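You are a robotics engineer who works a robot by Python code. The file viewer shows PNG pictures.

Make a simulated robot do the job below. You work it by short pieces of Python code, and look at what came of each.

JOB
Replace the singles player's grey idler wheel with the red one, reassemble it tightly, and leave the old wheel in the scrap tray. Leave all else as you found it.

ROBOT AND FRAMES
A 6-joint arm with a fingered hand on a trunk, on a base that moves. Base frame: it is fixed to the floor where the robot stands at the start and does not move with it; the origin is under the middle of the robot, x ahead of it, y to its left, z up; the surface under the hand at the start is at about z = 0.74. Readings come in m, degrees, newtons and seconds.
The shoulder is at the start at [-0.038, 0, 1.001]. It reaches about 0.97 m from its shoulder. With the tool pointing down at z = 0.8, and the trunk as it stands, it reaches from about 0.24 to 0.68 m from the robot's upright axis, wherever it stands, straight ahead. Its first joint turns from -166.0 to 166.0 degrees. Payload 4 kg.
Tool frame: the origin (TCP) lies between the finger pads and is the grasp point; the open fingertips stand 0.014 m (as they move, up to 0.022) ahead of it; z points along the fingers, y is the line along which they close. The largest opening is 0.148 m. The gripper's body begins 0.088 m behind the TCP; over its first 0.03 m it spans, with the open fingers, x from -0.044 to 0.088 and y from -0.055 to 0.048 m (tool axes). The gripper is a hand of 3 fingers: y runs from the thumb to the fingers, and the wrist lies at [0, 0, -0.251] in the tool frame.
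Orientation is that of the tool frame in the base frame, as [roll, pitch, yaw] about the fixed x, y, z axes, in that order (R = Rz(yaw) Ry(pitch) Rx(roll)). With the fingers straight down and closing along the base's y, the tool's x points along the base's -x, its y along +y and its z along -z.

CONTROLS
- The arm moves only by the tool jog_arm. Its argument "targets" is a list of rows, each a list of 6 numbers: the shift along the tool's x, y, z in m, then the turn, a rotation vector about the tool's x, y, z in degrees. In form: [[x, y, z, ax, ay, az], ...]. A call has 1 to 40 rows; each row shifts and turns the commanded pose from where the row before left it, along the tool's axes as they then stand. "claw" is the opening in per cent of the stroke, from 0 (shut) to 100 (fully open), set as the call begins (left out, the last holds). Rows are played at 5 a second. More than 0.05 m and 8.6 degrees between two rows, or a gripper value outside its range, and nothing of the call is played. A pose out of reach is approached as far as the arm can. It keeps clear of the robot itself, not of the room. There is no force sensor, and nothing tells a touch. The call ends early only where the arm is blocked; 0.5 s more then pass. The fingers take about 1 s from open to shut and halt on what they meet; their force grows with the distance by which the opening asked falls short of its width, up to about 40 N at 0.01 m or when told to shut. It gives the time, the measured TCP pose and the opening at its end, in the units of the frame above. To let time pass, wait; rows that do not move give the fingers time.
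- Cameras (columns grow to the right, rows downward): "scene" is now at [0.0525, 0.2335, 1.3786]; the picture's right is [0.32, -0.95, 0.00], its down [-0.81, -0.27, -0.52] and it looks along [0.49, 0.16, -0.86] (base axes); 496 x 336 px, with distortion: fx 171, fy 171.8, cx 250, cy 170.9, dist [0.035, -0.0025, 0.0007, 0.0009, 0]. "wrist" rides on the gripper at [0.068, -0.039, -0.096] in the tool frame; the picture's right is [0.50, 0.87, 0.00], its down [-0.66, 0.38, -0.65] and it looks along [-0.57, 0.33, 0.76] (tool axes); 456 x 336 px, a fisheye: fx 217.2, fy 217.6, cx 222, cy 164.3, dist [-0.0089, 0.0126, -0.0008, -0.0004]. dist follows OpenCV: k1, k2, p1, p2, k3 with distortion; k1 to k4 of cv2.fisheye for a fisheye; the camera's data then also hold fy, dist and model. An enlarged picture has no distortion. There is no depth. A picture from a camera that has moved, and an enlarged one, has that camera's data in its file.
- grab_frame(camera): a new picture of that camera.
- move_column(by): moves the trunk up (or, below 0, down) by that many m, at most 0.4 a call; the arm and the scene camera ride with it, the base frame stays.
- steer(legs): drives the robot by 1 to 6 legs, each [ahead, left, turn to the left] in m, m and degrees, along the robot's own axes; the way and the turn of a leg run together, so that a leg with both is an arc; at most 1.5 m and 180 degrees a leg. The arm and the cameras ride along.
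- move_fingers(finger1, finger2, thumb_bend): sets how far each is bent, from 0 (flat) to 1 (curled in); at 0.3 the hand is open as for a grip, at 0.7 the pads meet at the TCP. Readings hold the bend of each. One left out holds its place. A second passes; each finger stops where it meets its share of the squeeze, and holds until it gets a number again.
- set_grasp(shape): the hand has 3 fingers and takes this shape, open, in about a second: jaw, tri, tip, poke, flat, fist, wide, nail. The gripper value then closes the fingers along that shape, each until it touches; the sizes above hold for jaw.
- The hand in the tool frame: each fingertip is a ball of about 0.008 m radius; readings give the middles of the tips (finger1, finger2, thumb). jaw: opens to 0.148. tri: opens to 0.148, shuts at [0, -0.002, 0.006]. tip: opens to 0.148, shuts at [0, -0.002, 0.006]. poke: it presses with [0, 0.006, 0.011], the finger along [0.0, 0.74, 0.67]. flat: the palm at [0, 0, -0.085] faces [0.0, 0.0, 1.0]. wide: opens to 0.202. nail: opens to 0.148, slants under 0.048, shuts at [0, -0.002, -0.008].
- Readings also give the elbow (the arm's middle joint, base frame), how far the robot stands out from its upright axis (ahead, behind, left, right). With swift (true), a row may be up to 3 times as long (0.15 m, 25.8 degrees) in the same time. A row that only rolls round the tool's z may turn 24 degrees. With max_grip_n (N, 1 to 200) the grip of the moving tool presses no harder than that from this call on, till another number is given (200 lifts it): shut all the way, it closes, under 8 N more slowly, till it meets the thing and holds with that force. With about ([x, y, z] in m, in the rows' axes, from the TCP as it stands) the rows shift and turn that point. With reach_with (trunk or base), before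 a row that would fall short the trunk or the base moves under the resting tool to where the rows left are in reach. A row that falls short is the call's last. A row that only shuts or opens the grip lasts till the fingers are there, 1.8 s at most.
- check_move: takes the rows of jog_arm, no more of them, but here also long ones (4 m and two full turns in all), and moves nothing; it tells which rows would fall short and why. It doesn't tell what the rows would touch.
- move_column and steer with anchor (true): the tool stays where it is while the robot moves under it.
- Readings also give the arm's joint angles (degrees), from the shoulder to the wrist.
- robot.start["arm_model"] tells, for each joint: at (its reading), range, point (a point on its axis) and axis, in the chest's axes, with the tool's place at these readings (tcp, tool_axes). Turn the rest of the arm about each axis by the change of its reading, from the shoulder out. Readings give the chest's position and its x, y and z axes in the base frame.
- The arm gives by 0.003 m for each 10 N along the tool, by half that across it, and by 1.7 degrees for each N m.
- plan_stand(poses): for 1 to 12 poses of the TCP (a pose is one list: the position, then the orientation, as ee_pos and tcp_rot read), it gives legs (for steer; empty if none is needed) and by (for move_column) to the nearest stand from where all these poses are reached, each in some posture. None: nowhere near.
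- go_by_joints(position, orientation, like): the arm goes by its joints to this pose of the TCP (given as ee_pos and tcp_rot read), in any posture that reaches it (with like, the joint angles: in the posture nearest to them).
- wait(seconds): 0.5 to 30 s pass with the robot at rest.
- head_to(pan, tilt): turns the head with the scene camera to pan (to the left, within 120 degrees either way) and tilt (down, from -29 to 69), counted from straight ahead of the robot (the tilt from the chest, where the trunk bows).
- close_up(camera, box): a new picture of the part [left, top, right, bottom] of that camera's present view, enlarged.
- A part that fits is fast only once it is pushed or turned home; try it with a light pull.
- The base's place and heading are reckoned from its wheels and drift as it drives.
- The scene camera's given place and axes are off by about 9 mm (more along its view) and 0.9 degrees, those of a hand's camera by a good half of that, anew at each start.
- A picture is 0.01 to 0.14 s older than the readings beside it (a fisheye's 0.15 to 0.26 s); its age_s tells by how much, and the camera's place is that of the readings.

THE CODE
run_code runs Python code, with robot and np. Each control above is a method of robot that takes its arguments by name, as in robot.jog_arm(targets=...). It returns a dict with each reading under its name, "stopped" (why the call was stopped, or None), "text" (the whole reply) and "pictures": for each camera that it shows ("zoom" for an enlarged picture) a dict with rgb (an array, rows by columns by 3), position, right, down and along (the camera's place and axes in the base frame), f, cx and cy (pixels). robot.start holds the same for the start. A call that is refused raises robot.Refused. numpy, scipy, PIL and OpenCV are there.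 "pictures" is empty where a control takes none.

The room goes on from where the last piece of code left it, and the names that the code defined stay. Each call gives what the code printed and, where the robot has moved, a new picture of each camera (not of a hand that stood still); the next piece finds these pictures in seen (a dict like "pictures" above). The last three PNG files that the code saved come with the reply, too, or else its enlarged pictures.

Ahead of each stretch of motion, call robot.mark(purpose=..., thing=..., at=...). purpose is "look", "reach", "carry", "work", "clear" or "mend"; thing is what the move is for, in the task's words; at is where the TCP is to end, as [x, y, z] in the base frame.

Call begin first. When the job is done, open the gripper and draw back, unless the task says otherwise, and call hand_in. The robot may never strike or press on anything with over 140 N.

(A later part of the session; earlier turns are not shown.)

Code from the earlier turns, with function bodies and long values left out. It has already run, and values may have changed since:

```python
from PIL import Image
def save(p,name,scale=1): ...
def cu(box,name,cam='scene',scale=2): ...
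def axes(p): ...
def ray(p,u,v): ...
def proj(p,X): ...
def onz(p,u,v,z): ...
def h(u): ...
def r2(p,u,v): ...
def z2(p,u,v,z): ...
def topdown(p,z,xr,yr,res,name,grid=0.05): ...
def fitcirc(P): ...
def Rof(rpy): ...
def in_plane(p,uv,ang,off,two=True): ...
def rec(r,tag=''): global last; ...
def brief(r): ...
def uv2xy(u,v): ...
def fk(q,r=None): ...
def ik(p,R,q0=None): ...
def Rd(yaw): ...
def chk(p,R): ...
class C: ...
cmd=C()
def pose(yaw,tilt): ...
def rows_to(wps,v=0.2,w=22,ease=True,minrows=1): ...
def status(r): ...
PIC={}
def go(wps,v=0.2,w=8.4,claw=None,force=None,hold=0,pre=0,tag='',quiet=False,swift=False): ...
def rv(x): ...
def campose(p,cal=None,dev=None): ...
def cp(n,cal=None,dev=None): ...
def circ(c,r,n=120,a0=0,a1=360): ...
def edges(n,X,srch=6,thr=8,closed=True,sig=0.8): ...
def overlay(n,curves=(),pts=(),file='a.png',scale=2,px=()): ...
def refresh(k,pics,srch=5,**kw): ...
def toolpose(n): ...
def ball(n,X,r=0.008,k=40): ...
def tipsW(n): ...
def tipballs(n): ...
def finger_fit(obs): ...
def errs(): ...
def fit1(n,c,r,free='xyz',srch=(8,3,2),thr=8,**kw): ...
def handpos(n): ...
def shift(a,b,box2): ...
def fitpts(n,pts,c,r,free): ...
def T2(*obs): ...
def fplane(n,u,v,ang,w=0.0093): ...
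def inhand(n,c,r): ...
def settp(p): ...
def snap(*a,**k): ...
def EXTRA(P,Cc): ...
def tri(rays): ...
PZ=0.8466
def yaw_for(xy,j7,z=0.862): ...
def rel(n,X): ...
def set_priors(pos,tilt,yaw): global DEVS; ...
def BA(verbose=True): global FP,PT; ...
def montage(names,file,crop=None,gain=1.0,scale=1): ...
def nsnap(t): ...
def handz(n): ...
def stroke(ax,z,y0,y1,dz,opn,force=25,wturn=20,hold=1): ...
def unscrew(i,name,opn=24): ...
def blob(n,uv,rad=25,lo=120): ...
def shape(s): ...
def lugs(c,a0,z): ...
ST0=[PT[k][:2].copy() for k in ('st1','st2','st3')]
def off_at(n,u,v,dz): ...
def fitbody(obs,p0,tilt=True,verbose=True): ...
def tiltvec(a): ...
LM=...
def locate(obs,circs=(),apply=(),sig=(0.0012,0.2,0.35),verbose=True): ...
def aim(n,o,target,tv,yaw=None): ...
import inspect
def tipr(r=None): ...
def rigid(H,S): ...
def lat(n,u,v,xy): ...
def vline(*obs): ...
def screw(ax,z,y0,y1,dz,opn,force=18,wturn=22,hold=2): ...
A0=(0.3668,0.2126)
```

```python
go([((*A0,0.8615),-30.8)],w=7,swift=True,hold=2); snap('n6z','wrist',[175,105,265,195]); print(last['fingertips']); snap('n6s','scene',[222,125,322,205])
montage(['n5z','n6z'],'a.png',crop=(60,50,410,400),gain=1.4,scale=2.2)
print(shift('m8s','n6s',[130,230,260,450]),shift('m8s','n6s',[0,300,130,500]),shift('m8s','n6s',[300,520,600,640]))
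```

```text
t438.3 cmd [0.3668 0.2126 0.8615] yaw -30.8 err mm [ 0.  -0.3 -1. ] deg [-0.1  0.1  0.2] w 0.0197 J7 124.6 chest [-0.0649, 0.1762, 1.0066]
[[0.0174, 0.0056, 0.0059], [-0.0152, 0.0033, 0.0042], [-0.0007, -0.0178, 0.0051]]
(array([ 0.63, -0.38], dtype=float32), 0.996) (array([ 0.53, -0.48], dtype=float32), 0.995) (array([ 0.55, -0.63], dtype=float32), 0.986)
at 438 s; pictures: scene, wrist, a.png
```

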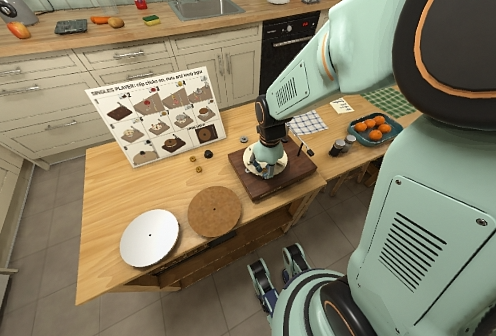

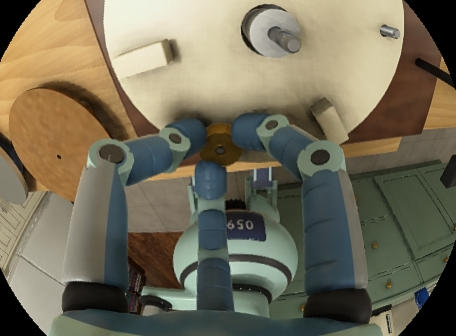

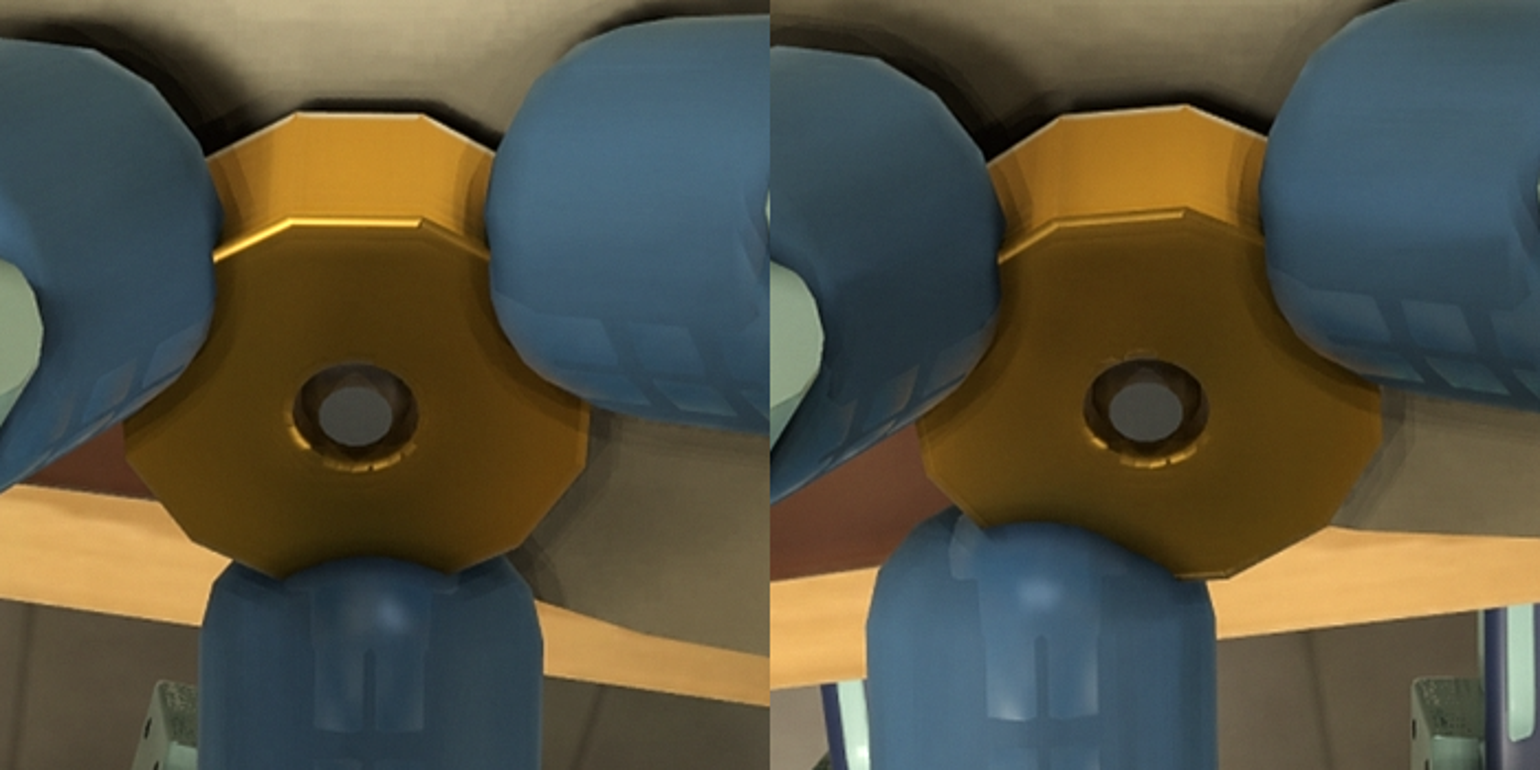

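```python
go([((*A0,0.8620),cmd.yaw),((*A0,0.8620),cmd.yaw),((*A0,0.8620),5.2)],claw=23.5,w=15,swift=True,quiet=True)
go([],claw=0,force=30,hold=2); snap('n7z','wrist',[175,105,265,195]); print(last['fingertips'])
go([((*A0,0.8618),-14.8)],w=7,swift=True,hold=2); snap('n8z','wrist',[175,105,265,195]); print(last['fingertips']); snap('n8s','scene',[222,125,322,205])
montage(['n7z','n8z'],'a.png',crop=(60,50,410,400),gain=1.4,scale=2.2)
print(shift('m8s','n8s',[130,230,260,450]),shift('m8s','n8s',[0,300,130,500]),shift('m8s','n8s',[300,520,600,640]))
```

```text
t442.3 cmd [0.3668 0.2126 0.862 ] yaw 5.2 err mm [ 2.3  0.3 -0.8] deg [-0.1 -0.  -0.5] w 0.021 J7 89.4 chest [-0.0658, 0.1768, 1.0069]
[[0.0124, 0.0068, 0.0051], [-0.0163, 0.0081, 0.0056], [-0.0003, -0.0176, 0.0055]]
t443.8 cmd [0.3668 0.2126 0.8618] yaw -14.8 err mm [ 1.3 -0.8 -0.8] deg [ 0.1 -0.   0.1] w 0.0212 J7 108.6 chest [-0.066, 0.1768, 1.0069]
[[0.0161, 0.0042, 0.004], [-0.0122, 0.0123, 0.0048], [0.0004, -0.0175, 0.0052]]
(array([ 0.3 , -0.15], dtype=float32), 0.996) (array([ 0.24, -0.18], dtype=float32), 0.997) (array([ 0.21, -0.26], dtype=float32), 0.988)
at 444 s; pictures: scene, wrist, a.png
```

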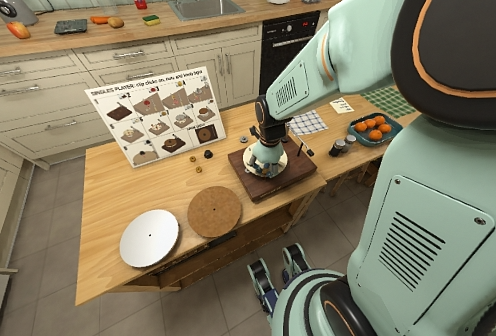

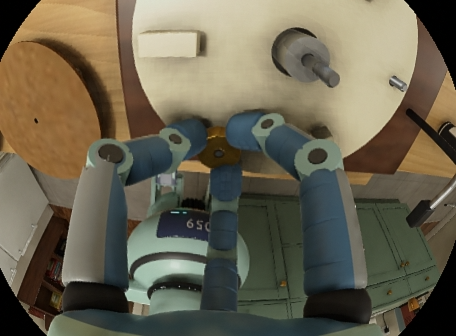

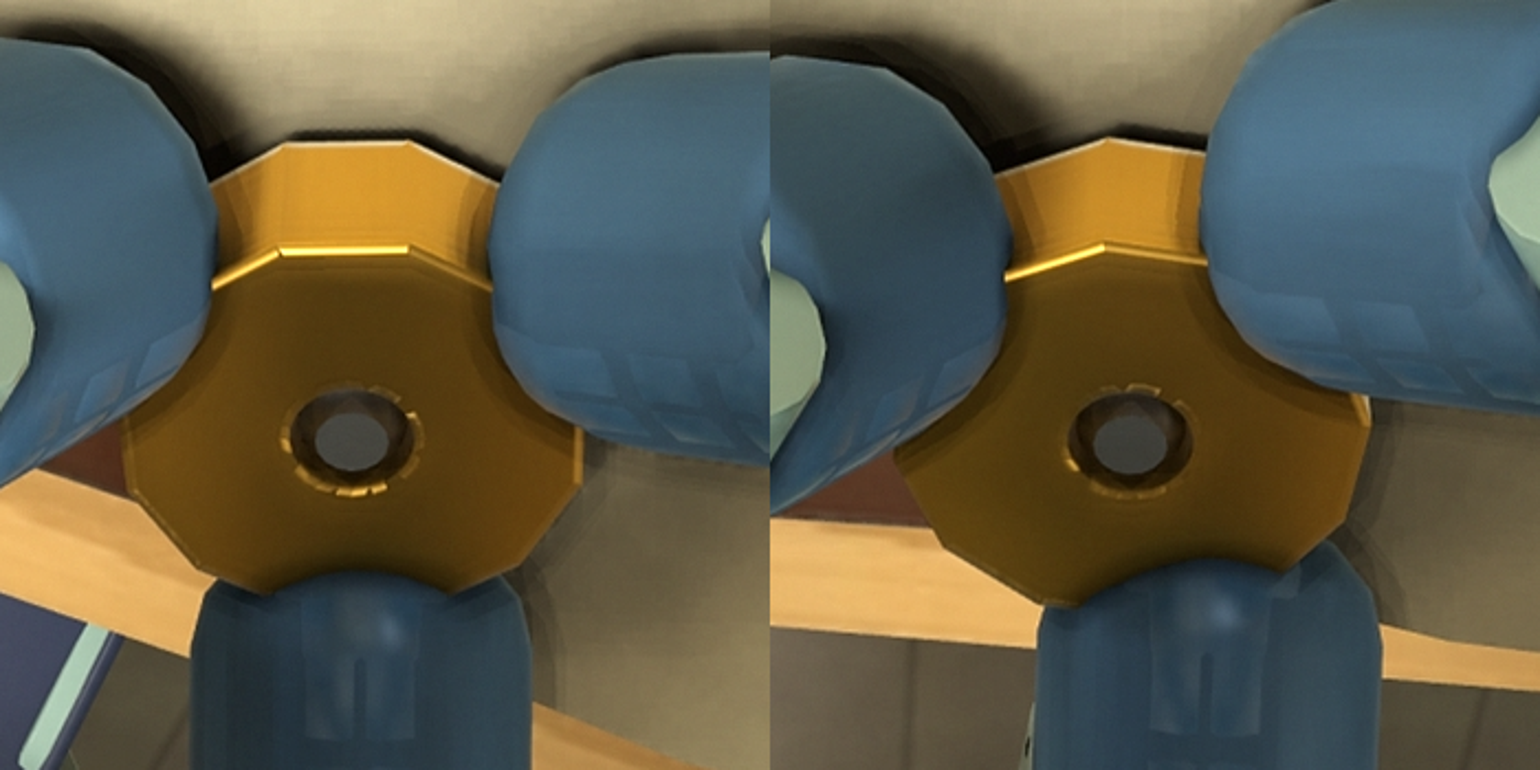

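```python
robot.mark(purpose='clear',thing='first nut',at=[*A0,0.895])
go([((*A0,0.895),-14.8)],v=0.09,claw=25,force=12,pre=3,quiet=True)
robot.mark(purpose='reach',thing='second nut',at=[0.568,0.475,0.7745])
go([((0.45,0.32,0.905),80),((0.5668,0.4755,0.84),219),((0.5668,0.4755,0.803),219),((0.5668,0.4755,0.793),219)],v=[0.2,0.2,0.1,0.035],w=18,swift=True,claw=25,hold=3)
snap('o1z','wrist',[170,85,270,185],'o1z.png'); snap('o1s','scene',[245,150,285,190],'o1s.png')
```

```text
t450.1 cmd [0.5668 0.4755 0.793 ] yaw 219.0 err mm [ 1.7 -2.   0.5] deg [-0.2  0.2 -0.5] w 0.0386 J7 -100.6 chest [-0.0659, 0.1771, 1.0073]
at 450 s; pictures: scene, wrist, o1z.png, o1s.png
```

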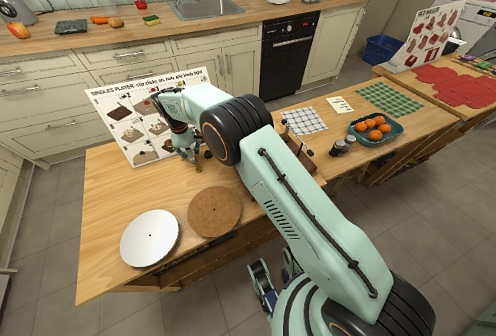

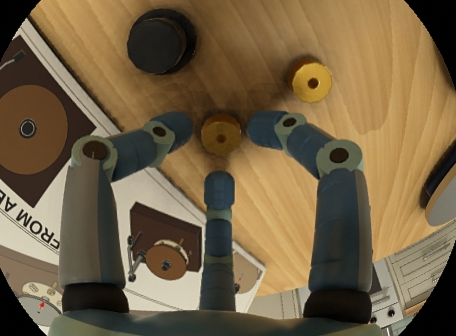

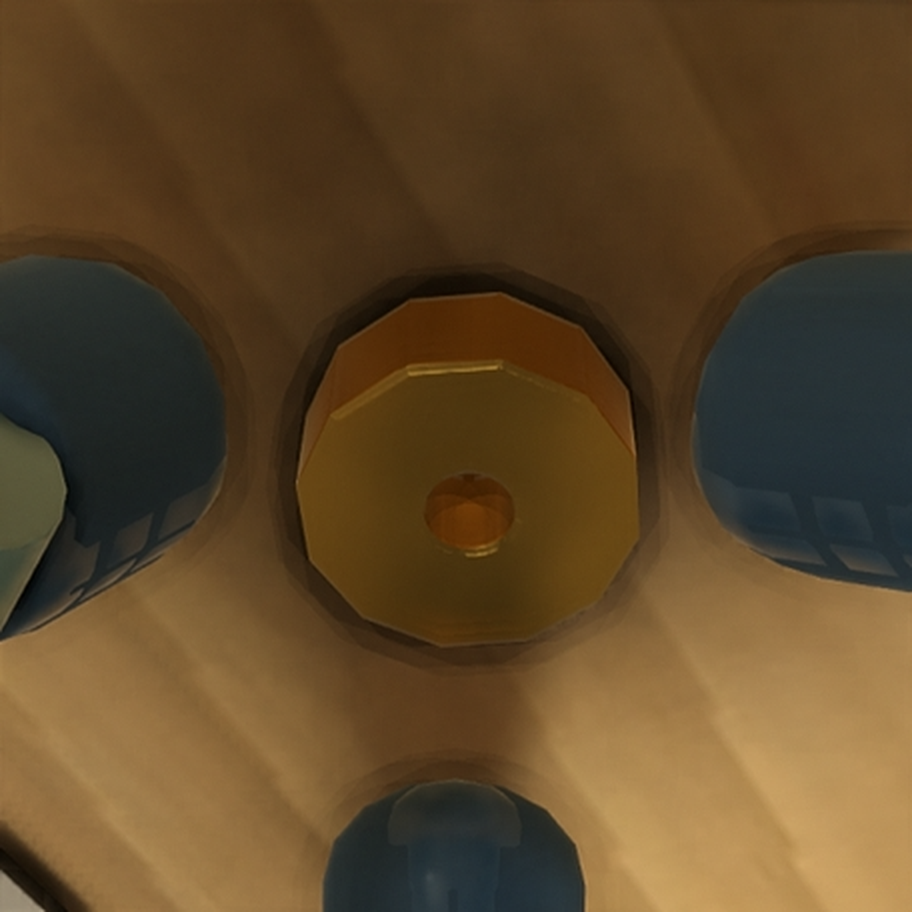

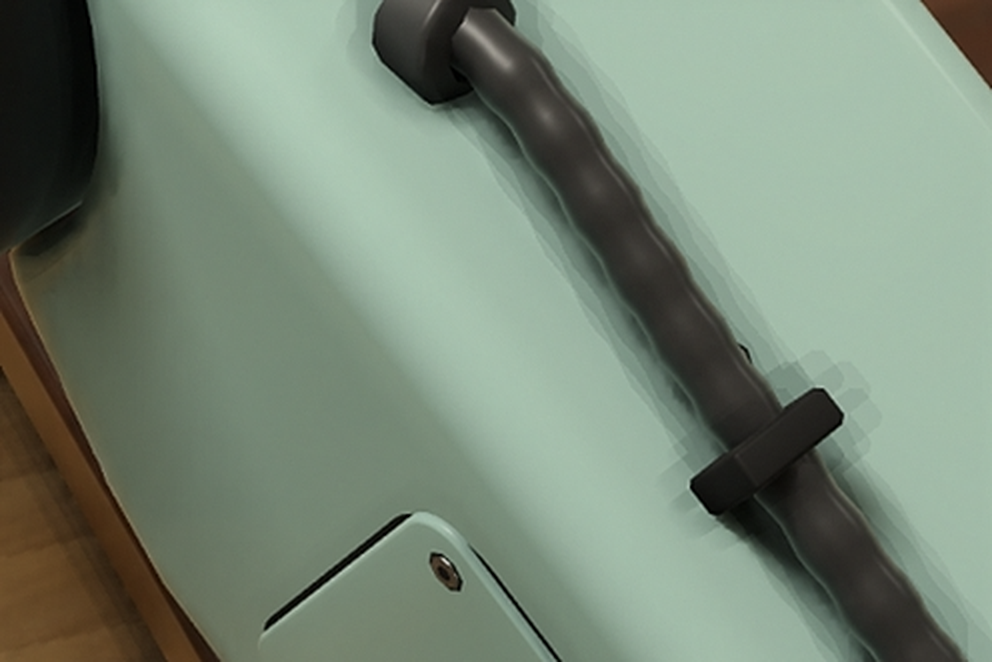

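```python
p=toolpose('o1z')[0]
tc=[(297,484),(329,411),(406,365),(502,360),(587,397),(636,470),(639,545),(601,602),(528,641),(443,647),(363,616),(310,558)]
print(p,fitpts('o1z',tc,[p[0],p[1],0.7727],0.0133,'xyz'))
tc0=[(293,455),(330,380),(409,331),(505,330),(587,368),(634,443),(630,518),(592,575),(515,612),(428,614),(352,583),(304,527)]
print(toolpose('m1z')[0],fitpts('m1z',tc0,[0.515,0.393,0.7727],0.0133,'xyz'))
go([((0.5673,0.4788,0.784),219),((0.5673,0.4788,0.7746),219)],v=[0.04,0.025],hold=2)
snap('o2z','wrist',[175,105,265,195],'o2z.png')
```

```text
[0.5681 0.4733 0.7916] (array([0.5681, 0.4758, 0.7739, 0.0133]), array([-0.05,  0.24,  0.12, -0.05, -0.12, -0.26,  0.15,  0.17,  0.05,  0.01, -0.15, -0.12]))
Traceback (most recent call last):
  File "code152", line 5, in <module>
    print(toolpose('m1z')[0],fitpts('m1z',tc0,[0.515,0.393,0.7727],0.0133,'xyz'))
                             ~~~~~~^^^^^^^^^^^^^^^^^^^^^^^^^^^^^^^^^^^^^^^^^^^^^
  File "code30", line 3, in fitpts
    x=np.r_[c,r].astype(float); idx=['xyzr'.index(k) for k in free]; q=cp(n); o=q['position']; D=np.array([r2(q,*a)[1] for a in pts])
                                                                       ~~^^^
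  File "code14", line 19, in cp
    p=PIC[n] if isinstance(n,str) else n; o,R=campose(p,cal,dev); q=dict(p); q.update(position=o,right=R[:,0],down=R[:,1],along=R[:,2]); return q
                                              ~~~~~~~^^^^^^^^^^^
  File "code14", line 15, in campose
    return pt+Rt@(tc0+cal['w'][:3]), Rt@Rc0@rv(cal['w'][3:])
                  ~~~^~~~~~~~~~~~~
ValueError: operands could not be broadcast together with shapes (12,2) (3,)
at 450 s; pictures: none, as the robot has not moved
```

```python
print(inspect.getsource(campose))
tc0=np.array([0.068,-0.039,-0.096])
print(z2(cp('m1z'),465,481,0.7727),'expected [0.5152 0.3934]')
print(z2(cp('l4a'),453,514,0.8689),'expected [0.3671 0.211]')
print(fitpts('o1z',tc,[0.568,0.4733,0.7727],0.0133,'xyz')[0],'expected 0.5681 0.4758 0.7739')
import linecache
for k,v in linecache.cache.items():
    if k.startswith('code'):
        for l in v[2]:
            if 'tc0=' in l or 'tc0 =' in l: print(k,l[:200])
```

```text
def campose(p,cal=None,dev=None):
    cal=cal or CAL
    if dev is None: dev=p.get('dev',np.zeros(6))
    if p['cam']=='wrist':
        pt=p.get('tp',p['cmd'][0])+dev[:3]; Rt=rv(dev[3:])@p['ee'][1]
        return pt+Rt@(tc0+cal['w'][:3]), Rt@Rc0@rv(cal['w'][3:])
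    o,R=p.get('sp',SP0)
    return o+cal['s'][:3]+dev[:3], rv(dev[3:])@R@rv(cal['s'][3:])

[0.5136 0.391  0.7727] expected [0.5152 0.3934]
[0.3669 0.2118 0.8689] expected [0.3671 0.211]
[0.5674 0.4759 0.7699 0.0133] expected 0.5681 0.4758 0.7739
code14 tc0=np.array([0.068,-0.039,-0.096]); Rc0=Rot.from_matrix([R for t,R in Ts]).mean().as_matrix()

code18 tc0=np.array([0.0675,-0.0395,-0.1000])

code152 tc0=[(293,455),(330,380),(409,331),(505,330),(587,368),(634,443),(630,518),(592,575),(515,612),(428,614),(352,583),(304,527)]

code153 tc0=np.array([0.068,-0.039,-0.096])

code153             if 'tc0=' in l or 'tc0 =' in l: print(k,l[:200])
at 450 s; pictures: none, as the robot has not moved
```

```python
tc0=np.array([0.0675,-0.0395,-0.1000])
print(z2(cp('m1z'),465,481,0.7727),'expected [0.5152 0.3934]')
print(z2(cp('l4a'),453,514,0.8689),'expected [0.3671 0.211]')
import types,dis
used=set()
def gl(co):
    for ins in dis.get_instructions(co):
        if ins.opname=='LOAD_GLOBAL': used.add(ins.argval)
    for c_ in co.co_consts:
        if isinstance(c_,types.CodeType): gl(c_)
for k_,v_ in list(globals().items()):
    if isinstance(v_,types.FunctionType) and v_.__code__.co_filename.startswith('code'): gl(v_.__code__)
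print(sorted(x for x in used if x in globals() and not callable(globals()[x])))
assert np.allclose(z2(cp('m1z'),465,481,0.7727)[:2],[0.5152,0.3934],atol=1e-4)
go([((0.5668,0.4780,0.784),219),((0.5668,0.4780,0.7750),219)],v=[0.04,0.025],hold=2)
snap('o2z','wrist',[175,105,265,195],'o2z.png')
```

```text
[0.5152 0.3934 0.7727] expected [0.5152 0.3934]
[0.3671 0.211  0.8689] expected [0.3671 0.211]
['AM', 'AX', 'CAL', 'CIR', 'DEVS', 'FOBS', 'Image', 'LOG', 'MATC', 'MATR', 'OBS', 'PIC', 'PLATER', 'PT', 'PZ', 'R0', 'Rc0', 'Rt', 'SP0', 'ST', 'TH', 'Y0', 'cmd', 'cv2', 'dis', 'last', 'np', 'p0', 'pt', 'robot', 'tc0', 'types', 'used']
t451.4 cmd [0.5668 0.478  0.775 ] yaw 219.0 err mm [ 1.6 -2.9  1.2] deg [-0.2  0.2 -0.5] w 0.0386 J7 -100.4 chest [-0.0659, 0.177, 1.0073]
at 451 s; pictures: scene, wrist, o2z.png
```

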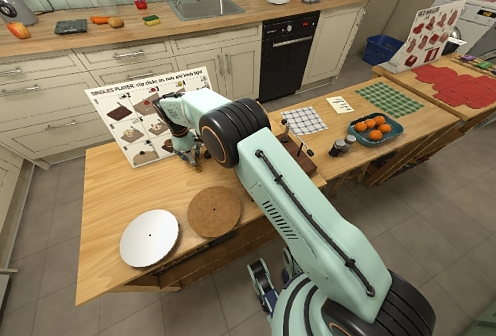

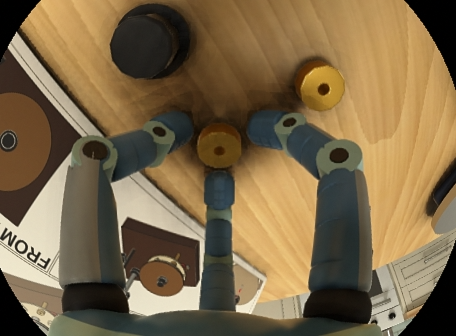

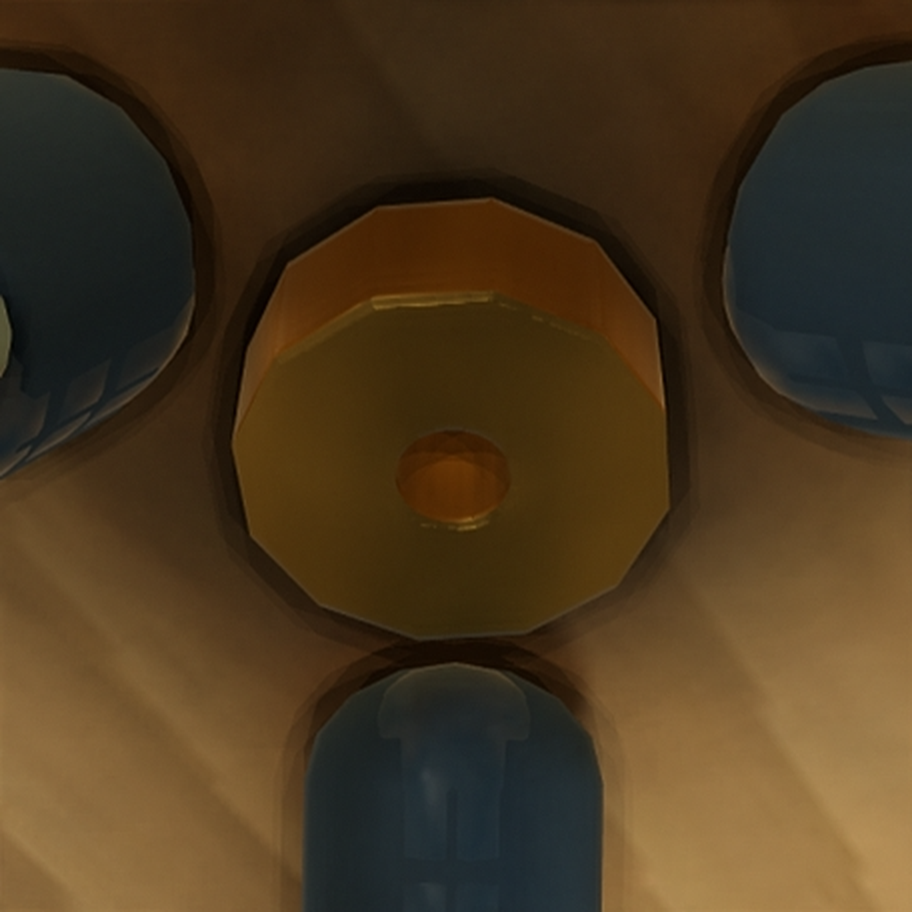

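```python
go([((0.5665,0.4771,0.7750),219)],claw=0,force=12,hold=5)
rr=np.linalg.norm(np.array(last['fingertips'])[:,:2],axis=1); print(rr)
snap('o3z','wrist',[175,105,265,195])
assert rr.min()>0.0145 and rr.max()<0.0215
robot.mark(purpose='carry',thing='second nut',at=[*ST0[1],0.864])
go([((0.5665,0.4771,0.79),219),((0.555,0.44,0.865),228),((0.515,0.33,0.897),246),((0.4865,0.2387,0.897),261.3),((0.4865,0.2387,0.884),261.3)],v=[0.06,0.17,0.2,0.17,0.028],hold=3)
snap('o4z','wrist',[175,90,265,180],'o4z.png'); snap('o4s','scene',[240,138,268,166],'o4s.png'); snap('o4l','wrist',[180,0,400,170],'o4l.png')
```

```text
t453.4 cmd [0.5665 0.4771 0.775 ] yaw 219.0 err mm [ 1.9 -1.9  1. ] deg [-0.2  0.2 -0.5] w 0.0218 J7 -100.4 chest [-0.0659, 0.1771, 1.0073]
[0.0172 0.018  0.0183]
t457.1 cmd [0.4865 0.2387 0.884 ] yaw 261.3 err mm [ 0.7 -2.4  0.8] deg [-0.2  0.  -0.2] w 0.0215 J7 -164.5 chest [-0.0659, 0.1771, 1.0073]
at 457 s; pictures: scene, wrist, o4z.png, o4s.png, o4l.png
```

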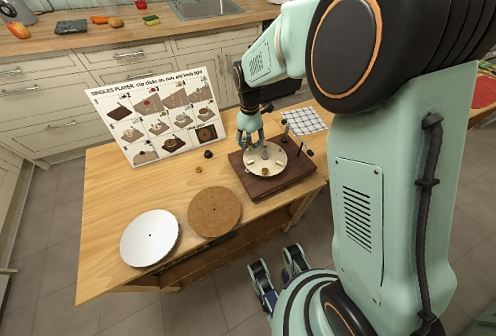

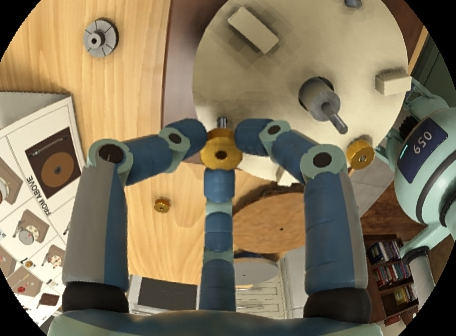

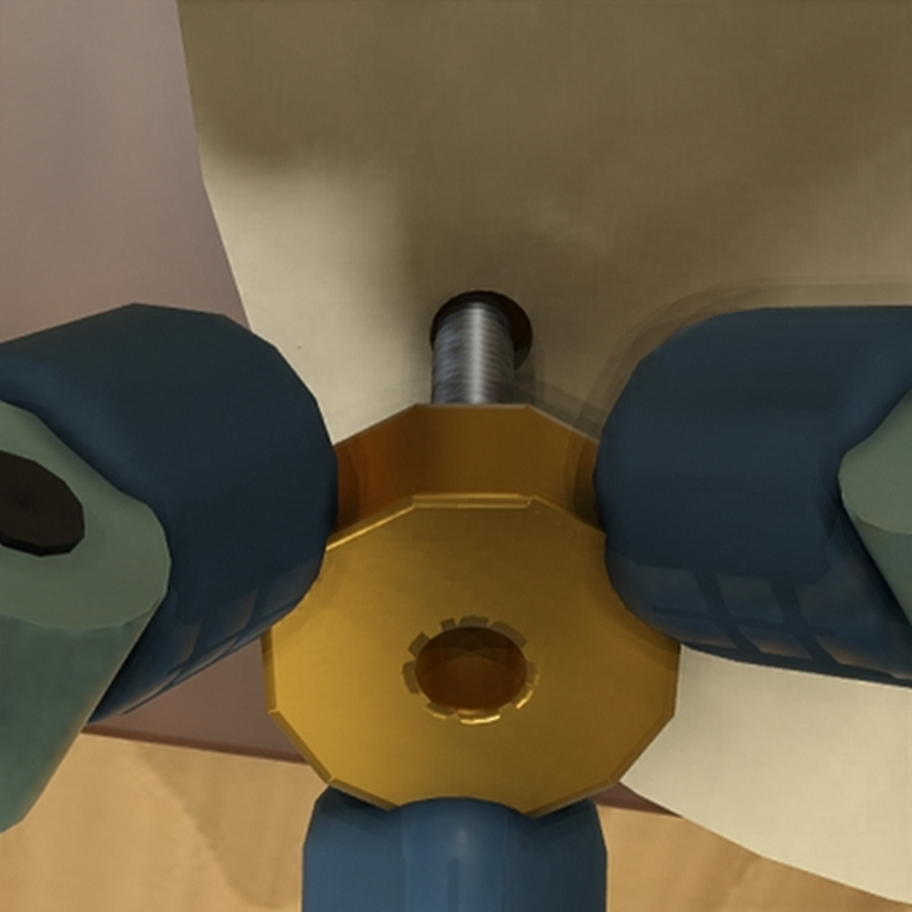

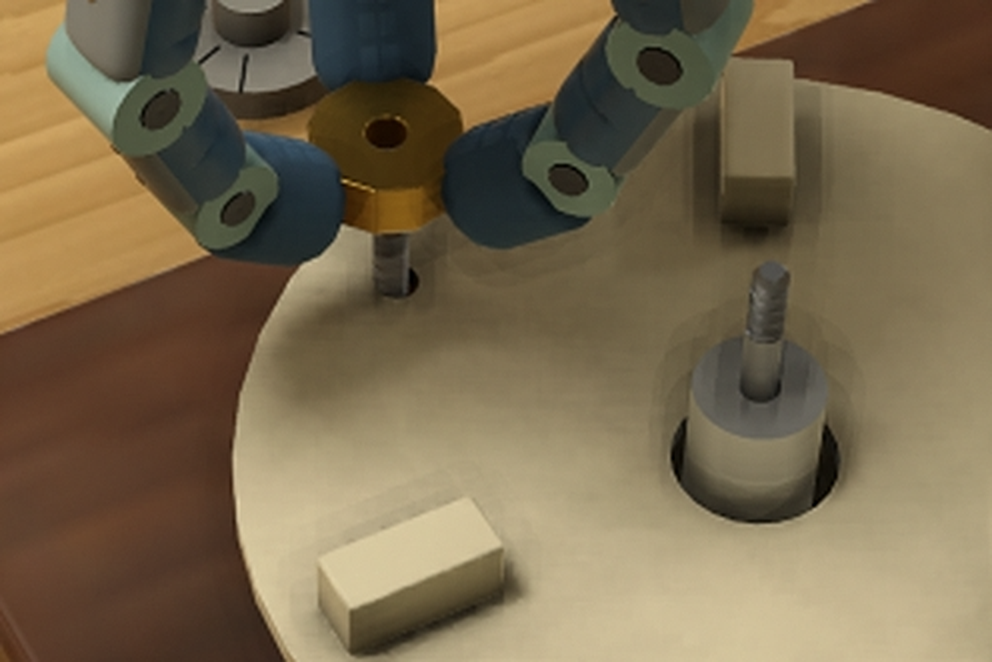

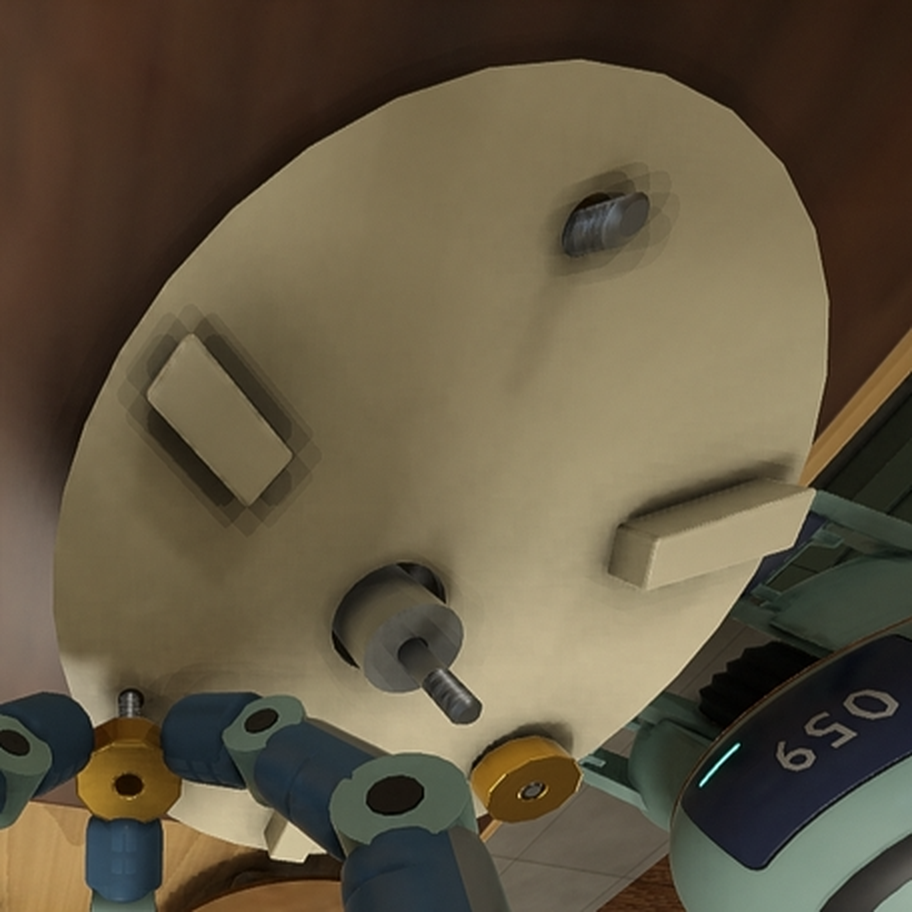

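```python
dv=locate([('o4l',LM['spin'],468,712),('o4l',LM['st3'],637,210),('o4z',np.r_[ST0[1],PZ],474,338)])
st=vline(('o4z',472.5,398),('o4s',391,250)); nt=vline(('o4z',471,669),('o4s',385.5,131))
# bottom of the nut: mid of its silhouette at the lower rim
print('stud',st,ST0[1],'nut',nt,(st-nt)*1e3, T2(('o4z',471,669),('o4s',385.5,131)), toolpose('o4z')[0])
tcc=[(325,549),(412,496),(534,495),(606,535),(678,642),(675,713),(618,785),(527,816),(330,786),(270,713),(264,637)]
bcc=[(336,443),(415,405),(528,404),(600,443)]
o,a=fitbody([('o4z',0.0130,0.0,bcc),('o4z',0.0130,0.0122,tcc[1:3]+tcc[4:])],toolpose('o4z')[0]-[0,0,0.011]); print(o,a)
o,a=fitbody([('m4z',0.0130,0.0,[(337,429),(440,388),(550,393),(612,430)]),('m4z',0.0130,0.0122,[(328,527),(436,479),(556,485),(696,637),(687,708),(623,776),(530,811),(317,761),(272,693),(274,620)])],toolpose('m4z')[0]-[0,0,0.011]); print(o,a)
```

```text
dev mm [ 1.19  1.35 -1.06] deg [ 0.25 -0.13 -0.59] res 1.0
stud [0.4871 0.237 ] [0.4872 0.2371] nut [0.4864 0.2381] [ 0.6925 -1.1514] (array([0.4864, 0.2382, 0.8843]), array([0.04, 0.04])) [0.4877 0.2378 0.883 ]
rms mm 0.286 max 0.99 origin rel [ -2.6   4.3 -14.3] tilt deg [ 0.9 -5.2]
[0.4851 0.2421 0.8687] [ 0.016  -0.0905  0.9958]
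rms mm 0.269 max 0.66 origin rel [ -2.2   2.6 -13.3] tilt deg [-0.2 -5.2]
[0.3658 0.2157 0.8628] [-0.003  -0.0895  0.996 ]
at 457 s; pictures: none, as the robot has not moved
```

```python
go([((0.4870,0.2376,0.8765),261.3)],v=0.015,hold=3)
snap('o5z','wrist',[175,90,265,180]); snap('o5s','scene',[240,138,268,166]); 
A=np.vstack([PIC['o5z']['rgb'][125:456],]); Image.fromarray(np.hstack([A,PIC['o5s']['rgb']])).resize((2*(456+496),662),Image.BICUBIC).save('a.png')
```

```text
t458.6 cmd [0.487  0.2376 0.8765] yaw 261.3 err mm [ 1.2 -2.6 -0.2] deg [-0.2  0.  -0.3] w 0.0216 J7 -164.7 chest [-0.0659, 0.1771, 1.0073]
at 459 s; pictures: scene, wrist, a.png
```

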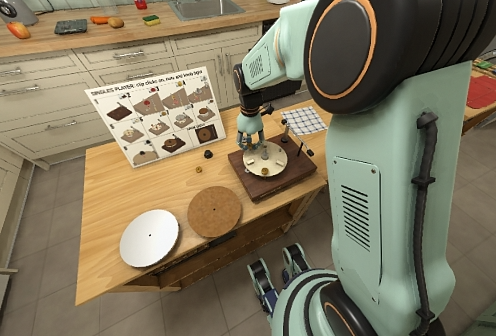

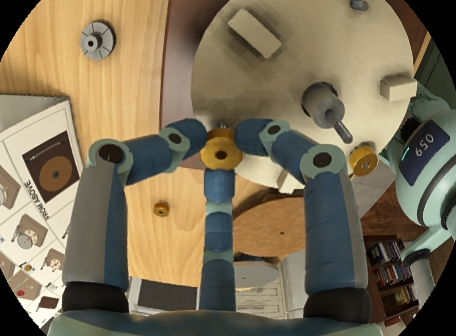

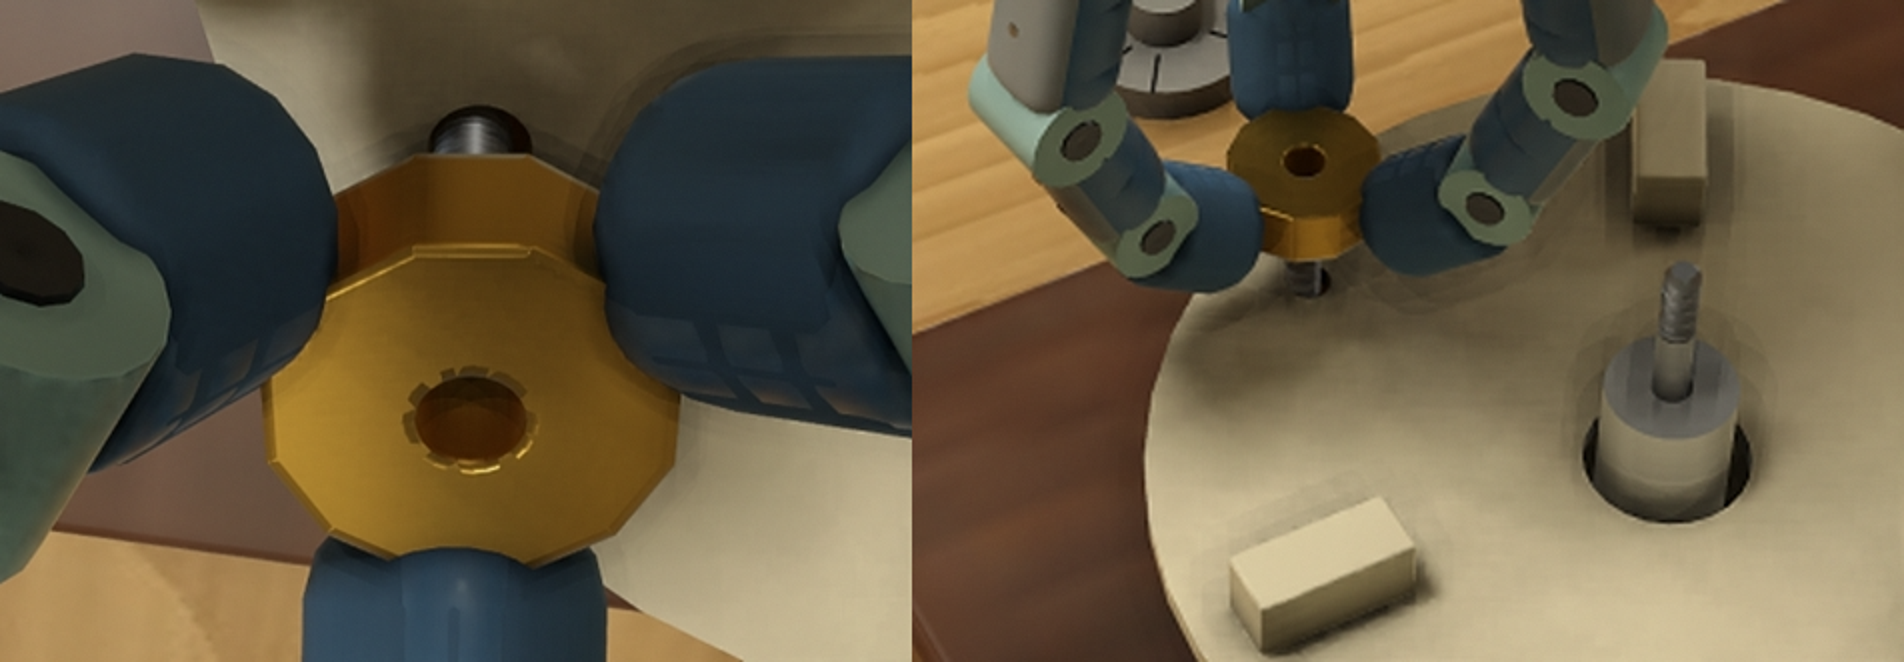

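```python
go([((0.4869,0.2377,0.8615),261.3)],v=0.014,hold=2)
snap('o6z','wrist',[175,105,265,195]); print(last['fingertips'])
montage(['m5z','o6z'],'a.png',crop=(110,90,360,350),gain=1.4,scale=1.9)
```

```text
t460.7 cmd [0.4869 0.2377 0.8615] yaw 261.3 err mm [ 1.2 -1.5  1.6] deg [-0.1 -0.1 -0.3] w 0.0221 J7 -164.6 chest [-0.066, 0.177, 1.0073]
[[0.0149, 0.0101, 0.0043], [-0.0157, 0.0089, 0.0048], [0.0, -0.0169, 0.0048]]
at 461 s; pictures: scene, wrist, a.png
```

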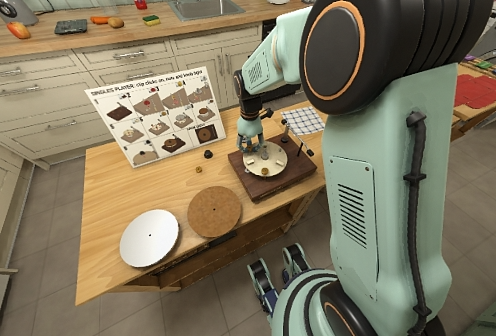

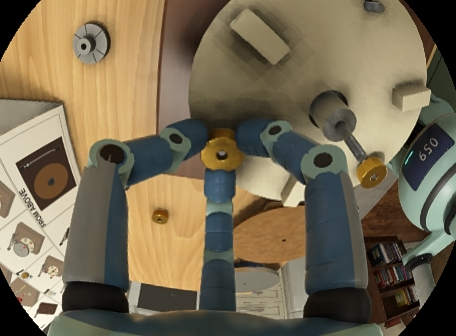

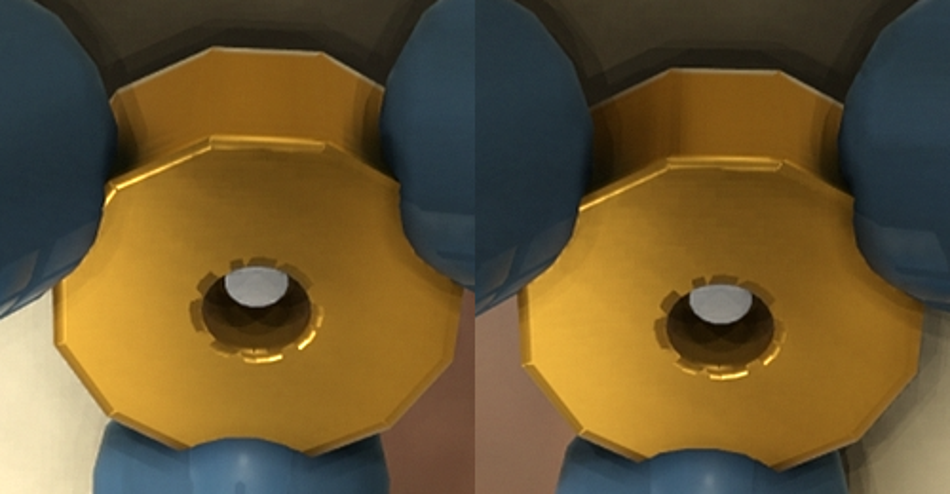

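```python
robot.mark(purpose='work',thing='second nut: screw on',at=[*ST0[1],0.8605])
A1=(0.4866,0.2375)
go([((*A1,0.8607),201.3),((*A1,0.8598),-68.7)],w=21,swift=True,hold=2)
snap('o7z','wrist',[175,105,265,195]); print(last['fingertips'])
montage(['m6z','o7z'],'a.png',crop=(110,90,360,350),gain=1.4,scale=1.9)
```

```text
t464.8 cmd [0.4866 0.2375 0.8598] yaw -68.7 err mm [ 2.4 -1.8  1.4] deg [ 0.1 -0.3 -0.5] w 0.0234 J7 165.2 chest [-0.066, 0.1771, 1.0073]
[[0.0146, 0.0105, 0.0046], [-0.0157, 0.0089, 0.0048], [0.0, -0.0169, 0.0048]]
at 465 s; pictures: scene, wrist, a.png
```

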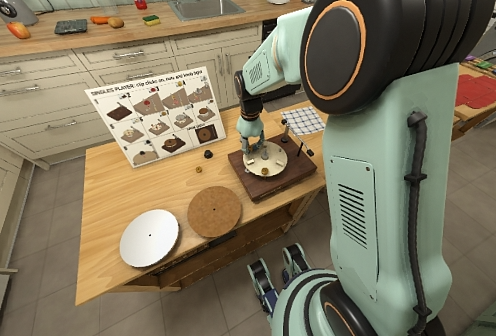

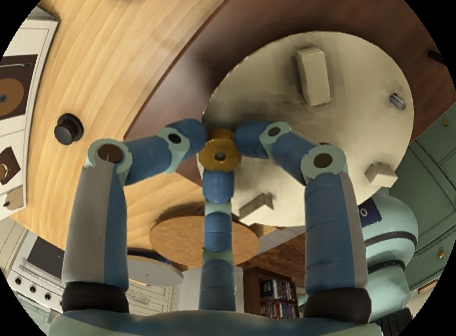

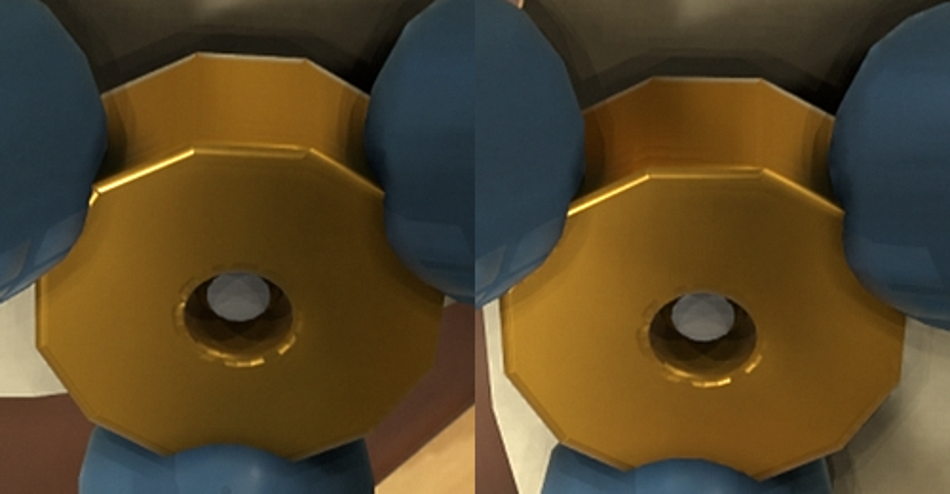

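```python
A1=(0.4863,0.2380)
screw(A1,0.8624,261.3,-68.7,-0.0012,23.5,force=16,hold=0)
screw(A1,0.8618,261.3,-68.7,-0.0010,23.5,force=18); snap('o8z','wrist',[175,105,265,195]); snap('o8s','scene',[222,125,322,205])
montage(['m8z','o8z'],'a.png',crop=(110,90,360,350),gain=1.4,scale=1.9)
```

```text
grip [0.4868, 0.2365, 0.8626] [0.0181 0.0187 0.0167]
t473.8 cmd [0.4863 0.238  0.8612] yaw -68.7 err mm [ 1.6 -1.5  0.1] deg [-0.1 -0.  -0.3] w 0.0207 J7 165.4 chest [-0.066, 0.1773, 1.0073]
grip [0.488, 0.2352, 0.861] [0.0186 0.0183 0.0161]
t483.4 cmd [0.4863 0.238  0.8608] yaw -68.7 err mm [ 1.1 -1.9 -0.3] deg [-0.   0.1 -0.3] w 0.0211 J7 165.3 chest [-0.0654, 0.1775, 1.0065]
at 483 s; pictures: scene, wrist, a.png
```

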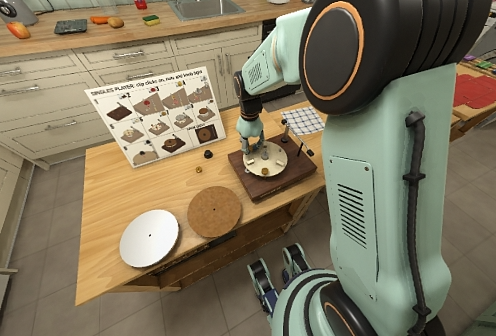

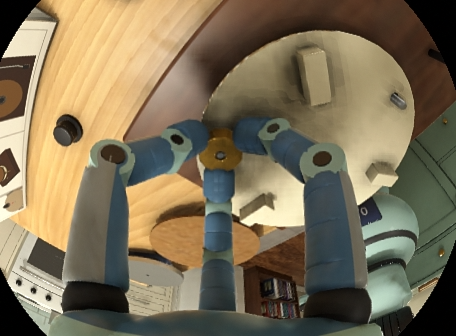

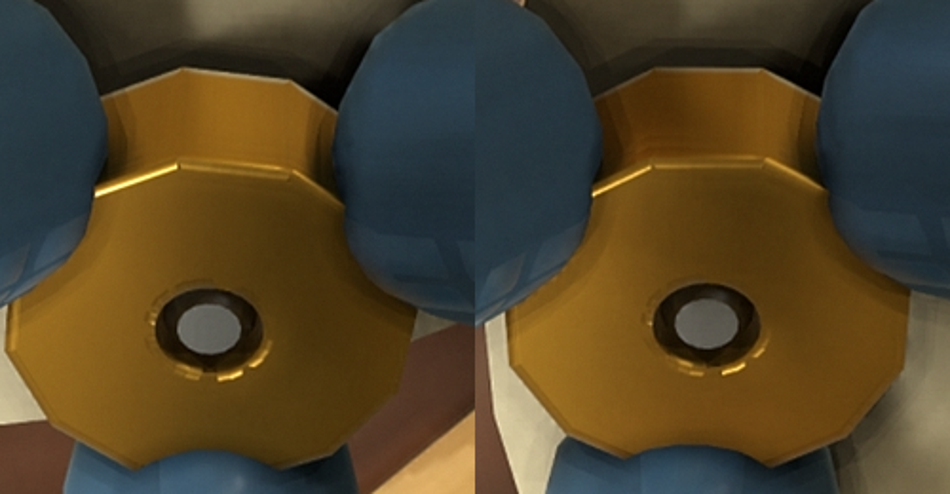

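```python
robot.mark(purpose='work',thing='second nut: tighten',at=[*ST0[1],0.8605])
screw(A1,0.8620,141.3,-13.7,-0.0004,23.5,force=28,wturn=16); snap('o9z','wrist',[175,105,265,195]); print(last['fingertips'])
go([((*A1,0.8616),-28.7)],w=6,swift=True,hold=2); snap('oaz','wrist',[175,105,265,195]); print(last['fingertips']); snap('oas','scene',[222,125,322,205])
montage(['o9z','oaz'],'a.png',crop=(60,50,410,400),gain=1.4,scale=2.2)
print(shift('o8s','oas',[300,520,600,640]),shift('o8s','oas',[0,300,130,500]))
```

```text
grip [0.487, 0.2361, 0.8618] [0.0181 0.0169 0.018 ]
t490.0 cmd [0.4863 0.238  0.8616] yaw -13.7 err mm [-0.6 -1.1 -1.1] deg [-0.2  0.3 -0.5] w 0.0208 J7 110.7 chest [-0.066, 0.1771, 1.0064]
[[0.0139, 0.0089, 0.0045], [-0.0132, 0.009, 0.0049], [0.0002, -0.0176, 0.0049]]
t491.1 cmd [0.4863 0.238  0.8616] yaw -28.7 err mm [ 0.1 -1.  -1.4] deg [-0.1  0.2 -0.2] w 0.0213 J7 125.4 chest [-0.066, 0.1775, 1.0064]
[[0.0161, 0.0072, 0.0059], [-0.014, 0.0058, 0.0041], [0.0002, -0.0176, 0.0049]]
(array([ 0.2 , -0.54], dtype=float32), 0.999) (array([ 0.27, -0.38], dtype=float32), 0.995)
at 491 s; pictures: scene, wrist, a.png
```

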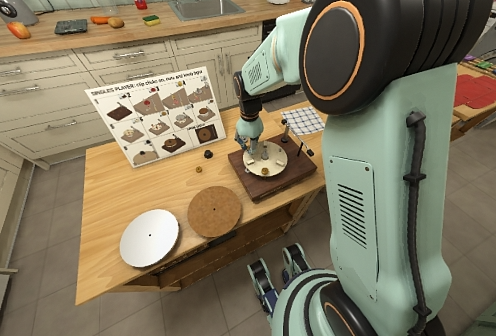

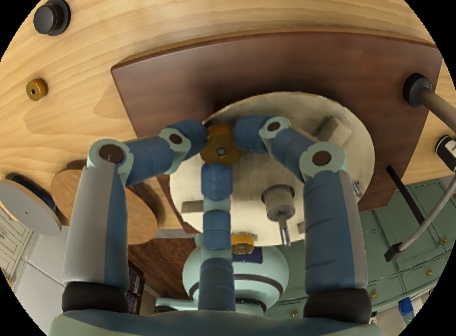

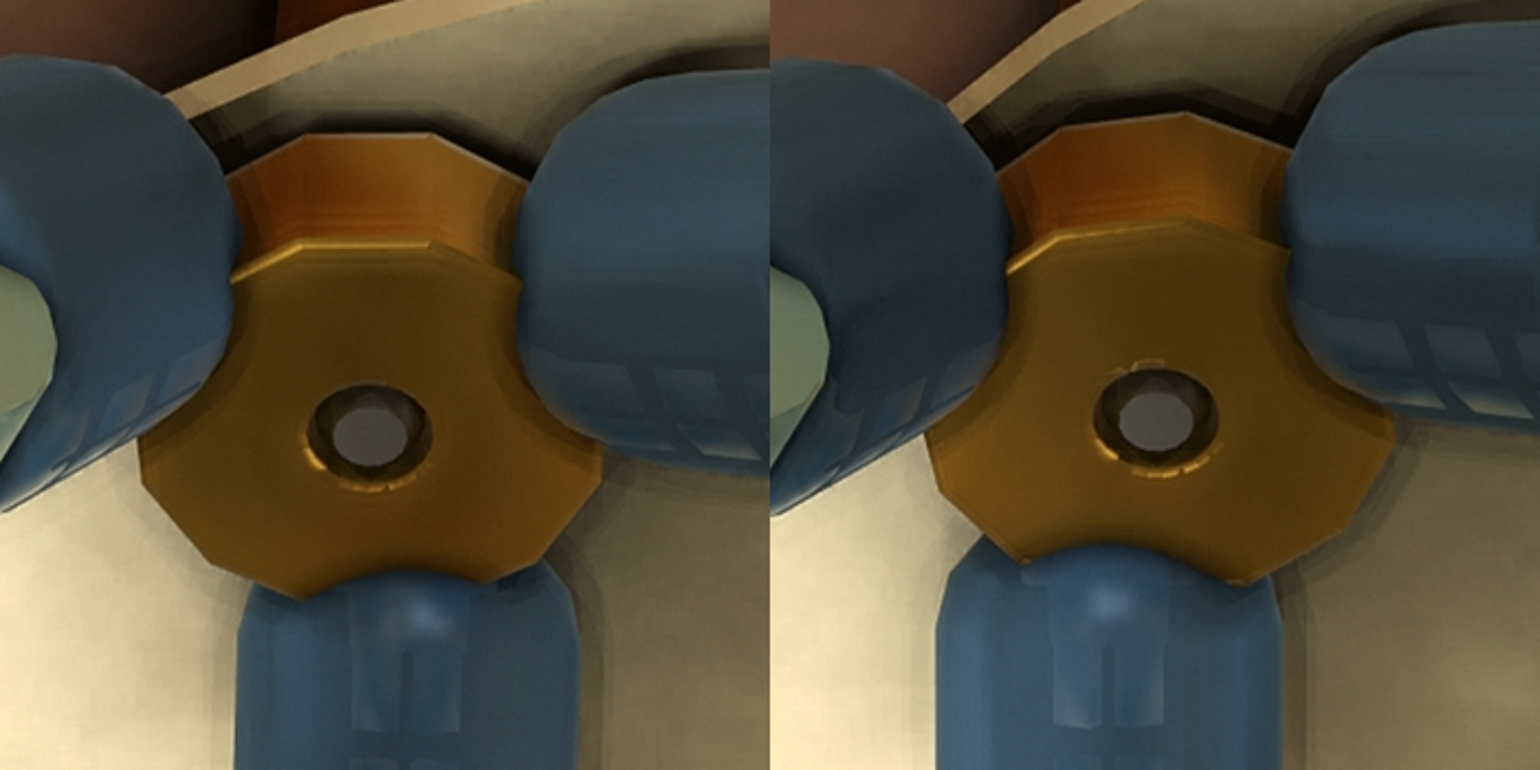

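```python
go([((*A1,0.8616),-40.7)],w=6,swift=True,hold=2); snap('obz','wrist',[175,105,265,195]); print(last['fingertips']); snap('obs','scene',[222,125,322,205])
montage(['oaz','obz'],'a.png',crop=(60,50,410,400),gain=1.4,scale=2.2)
print(shift('o8s','obs',[300,520,600,640]),shift('o8s','obs',[0,300,130,500]))
```

```text
t492.1 cmd [0.4863 0.238  0.8616] yaw -40.7 err mm [-0.6  0.8 -0.5] deg [-0.2  0.3 -0.1] w 0.0213 J7 137.5 chest [-0.0665, 0.1781, 1.0067]
[[0.0163, 0.0067, 0.0059], [-0.0129, 0.0078, 0.0041], [0.0003, -0.0166, 0.005]]
(array([ 0.38, -0.57], dtype=float32), 0.999) (array([ 0.42, -0.44], dtype=float32), 0.994)
at 492 s; pictures: scene, wrist, a.png
```

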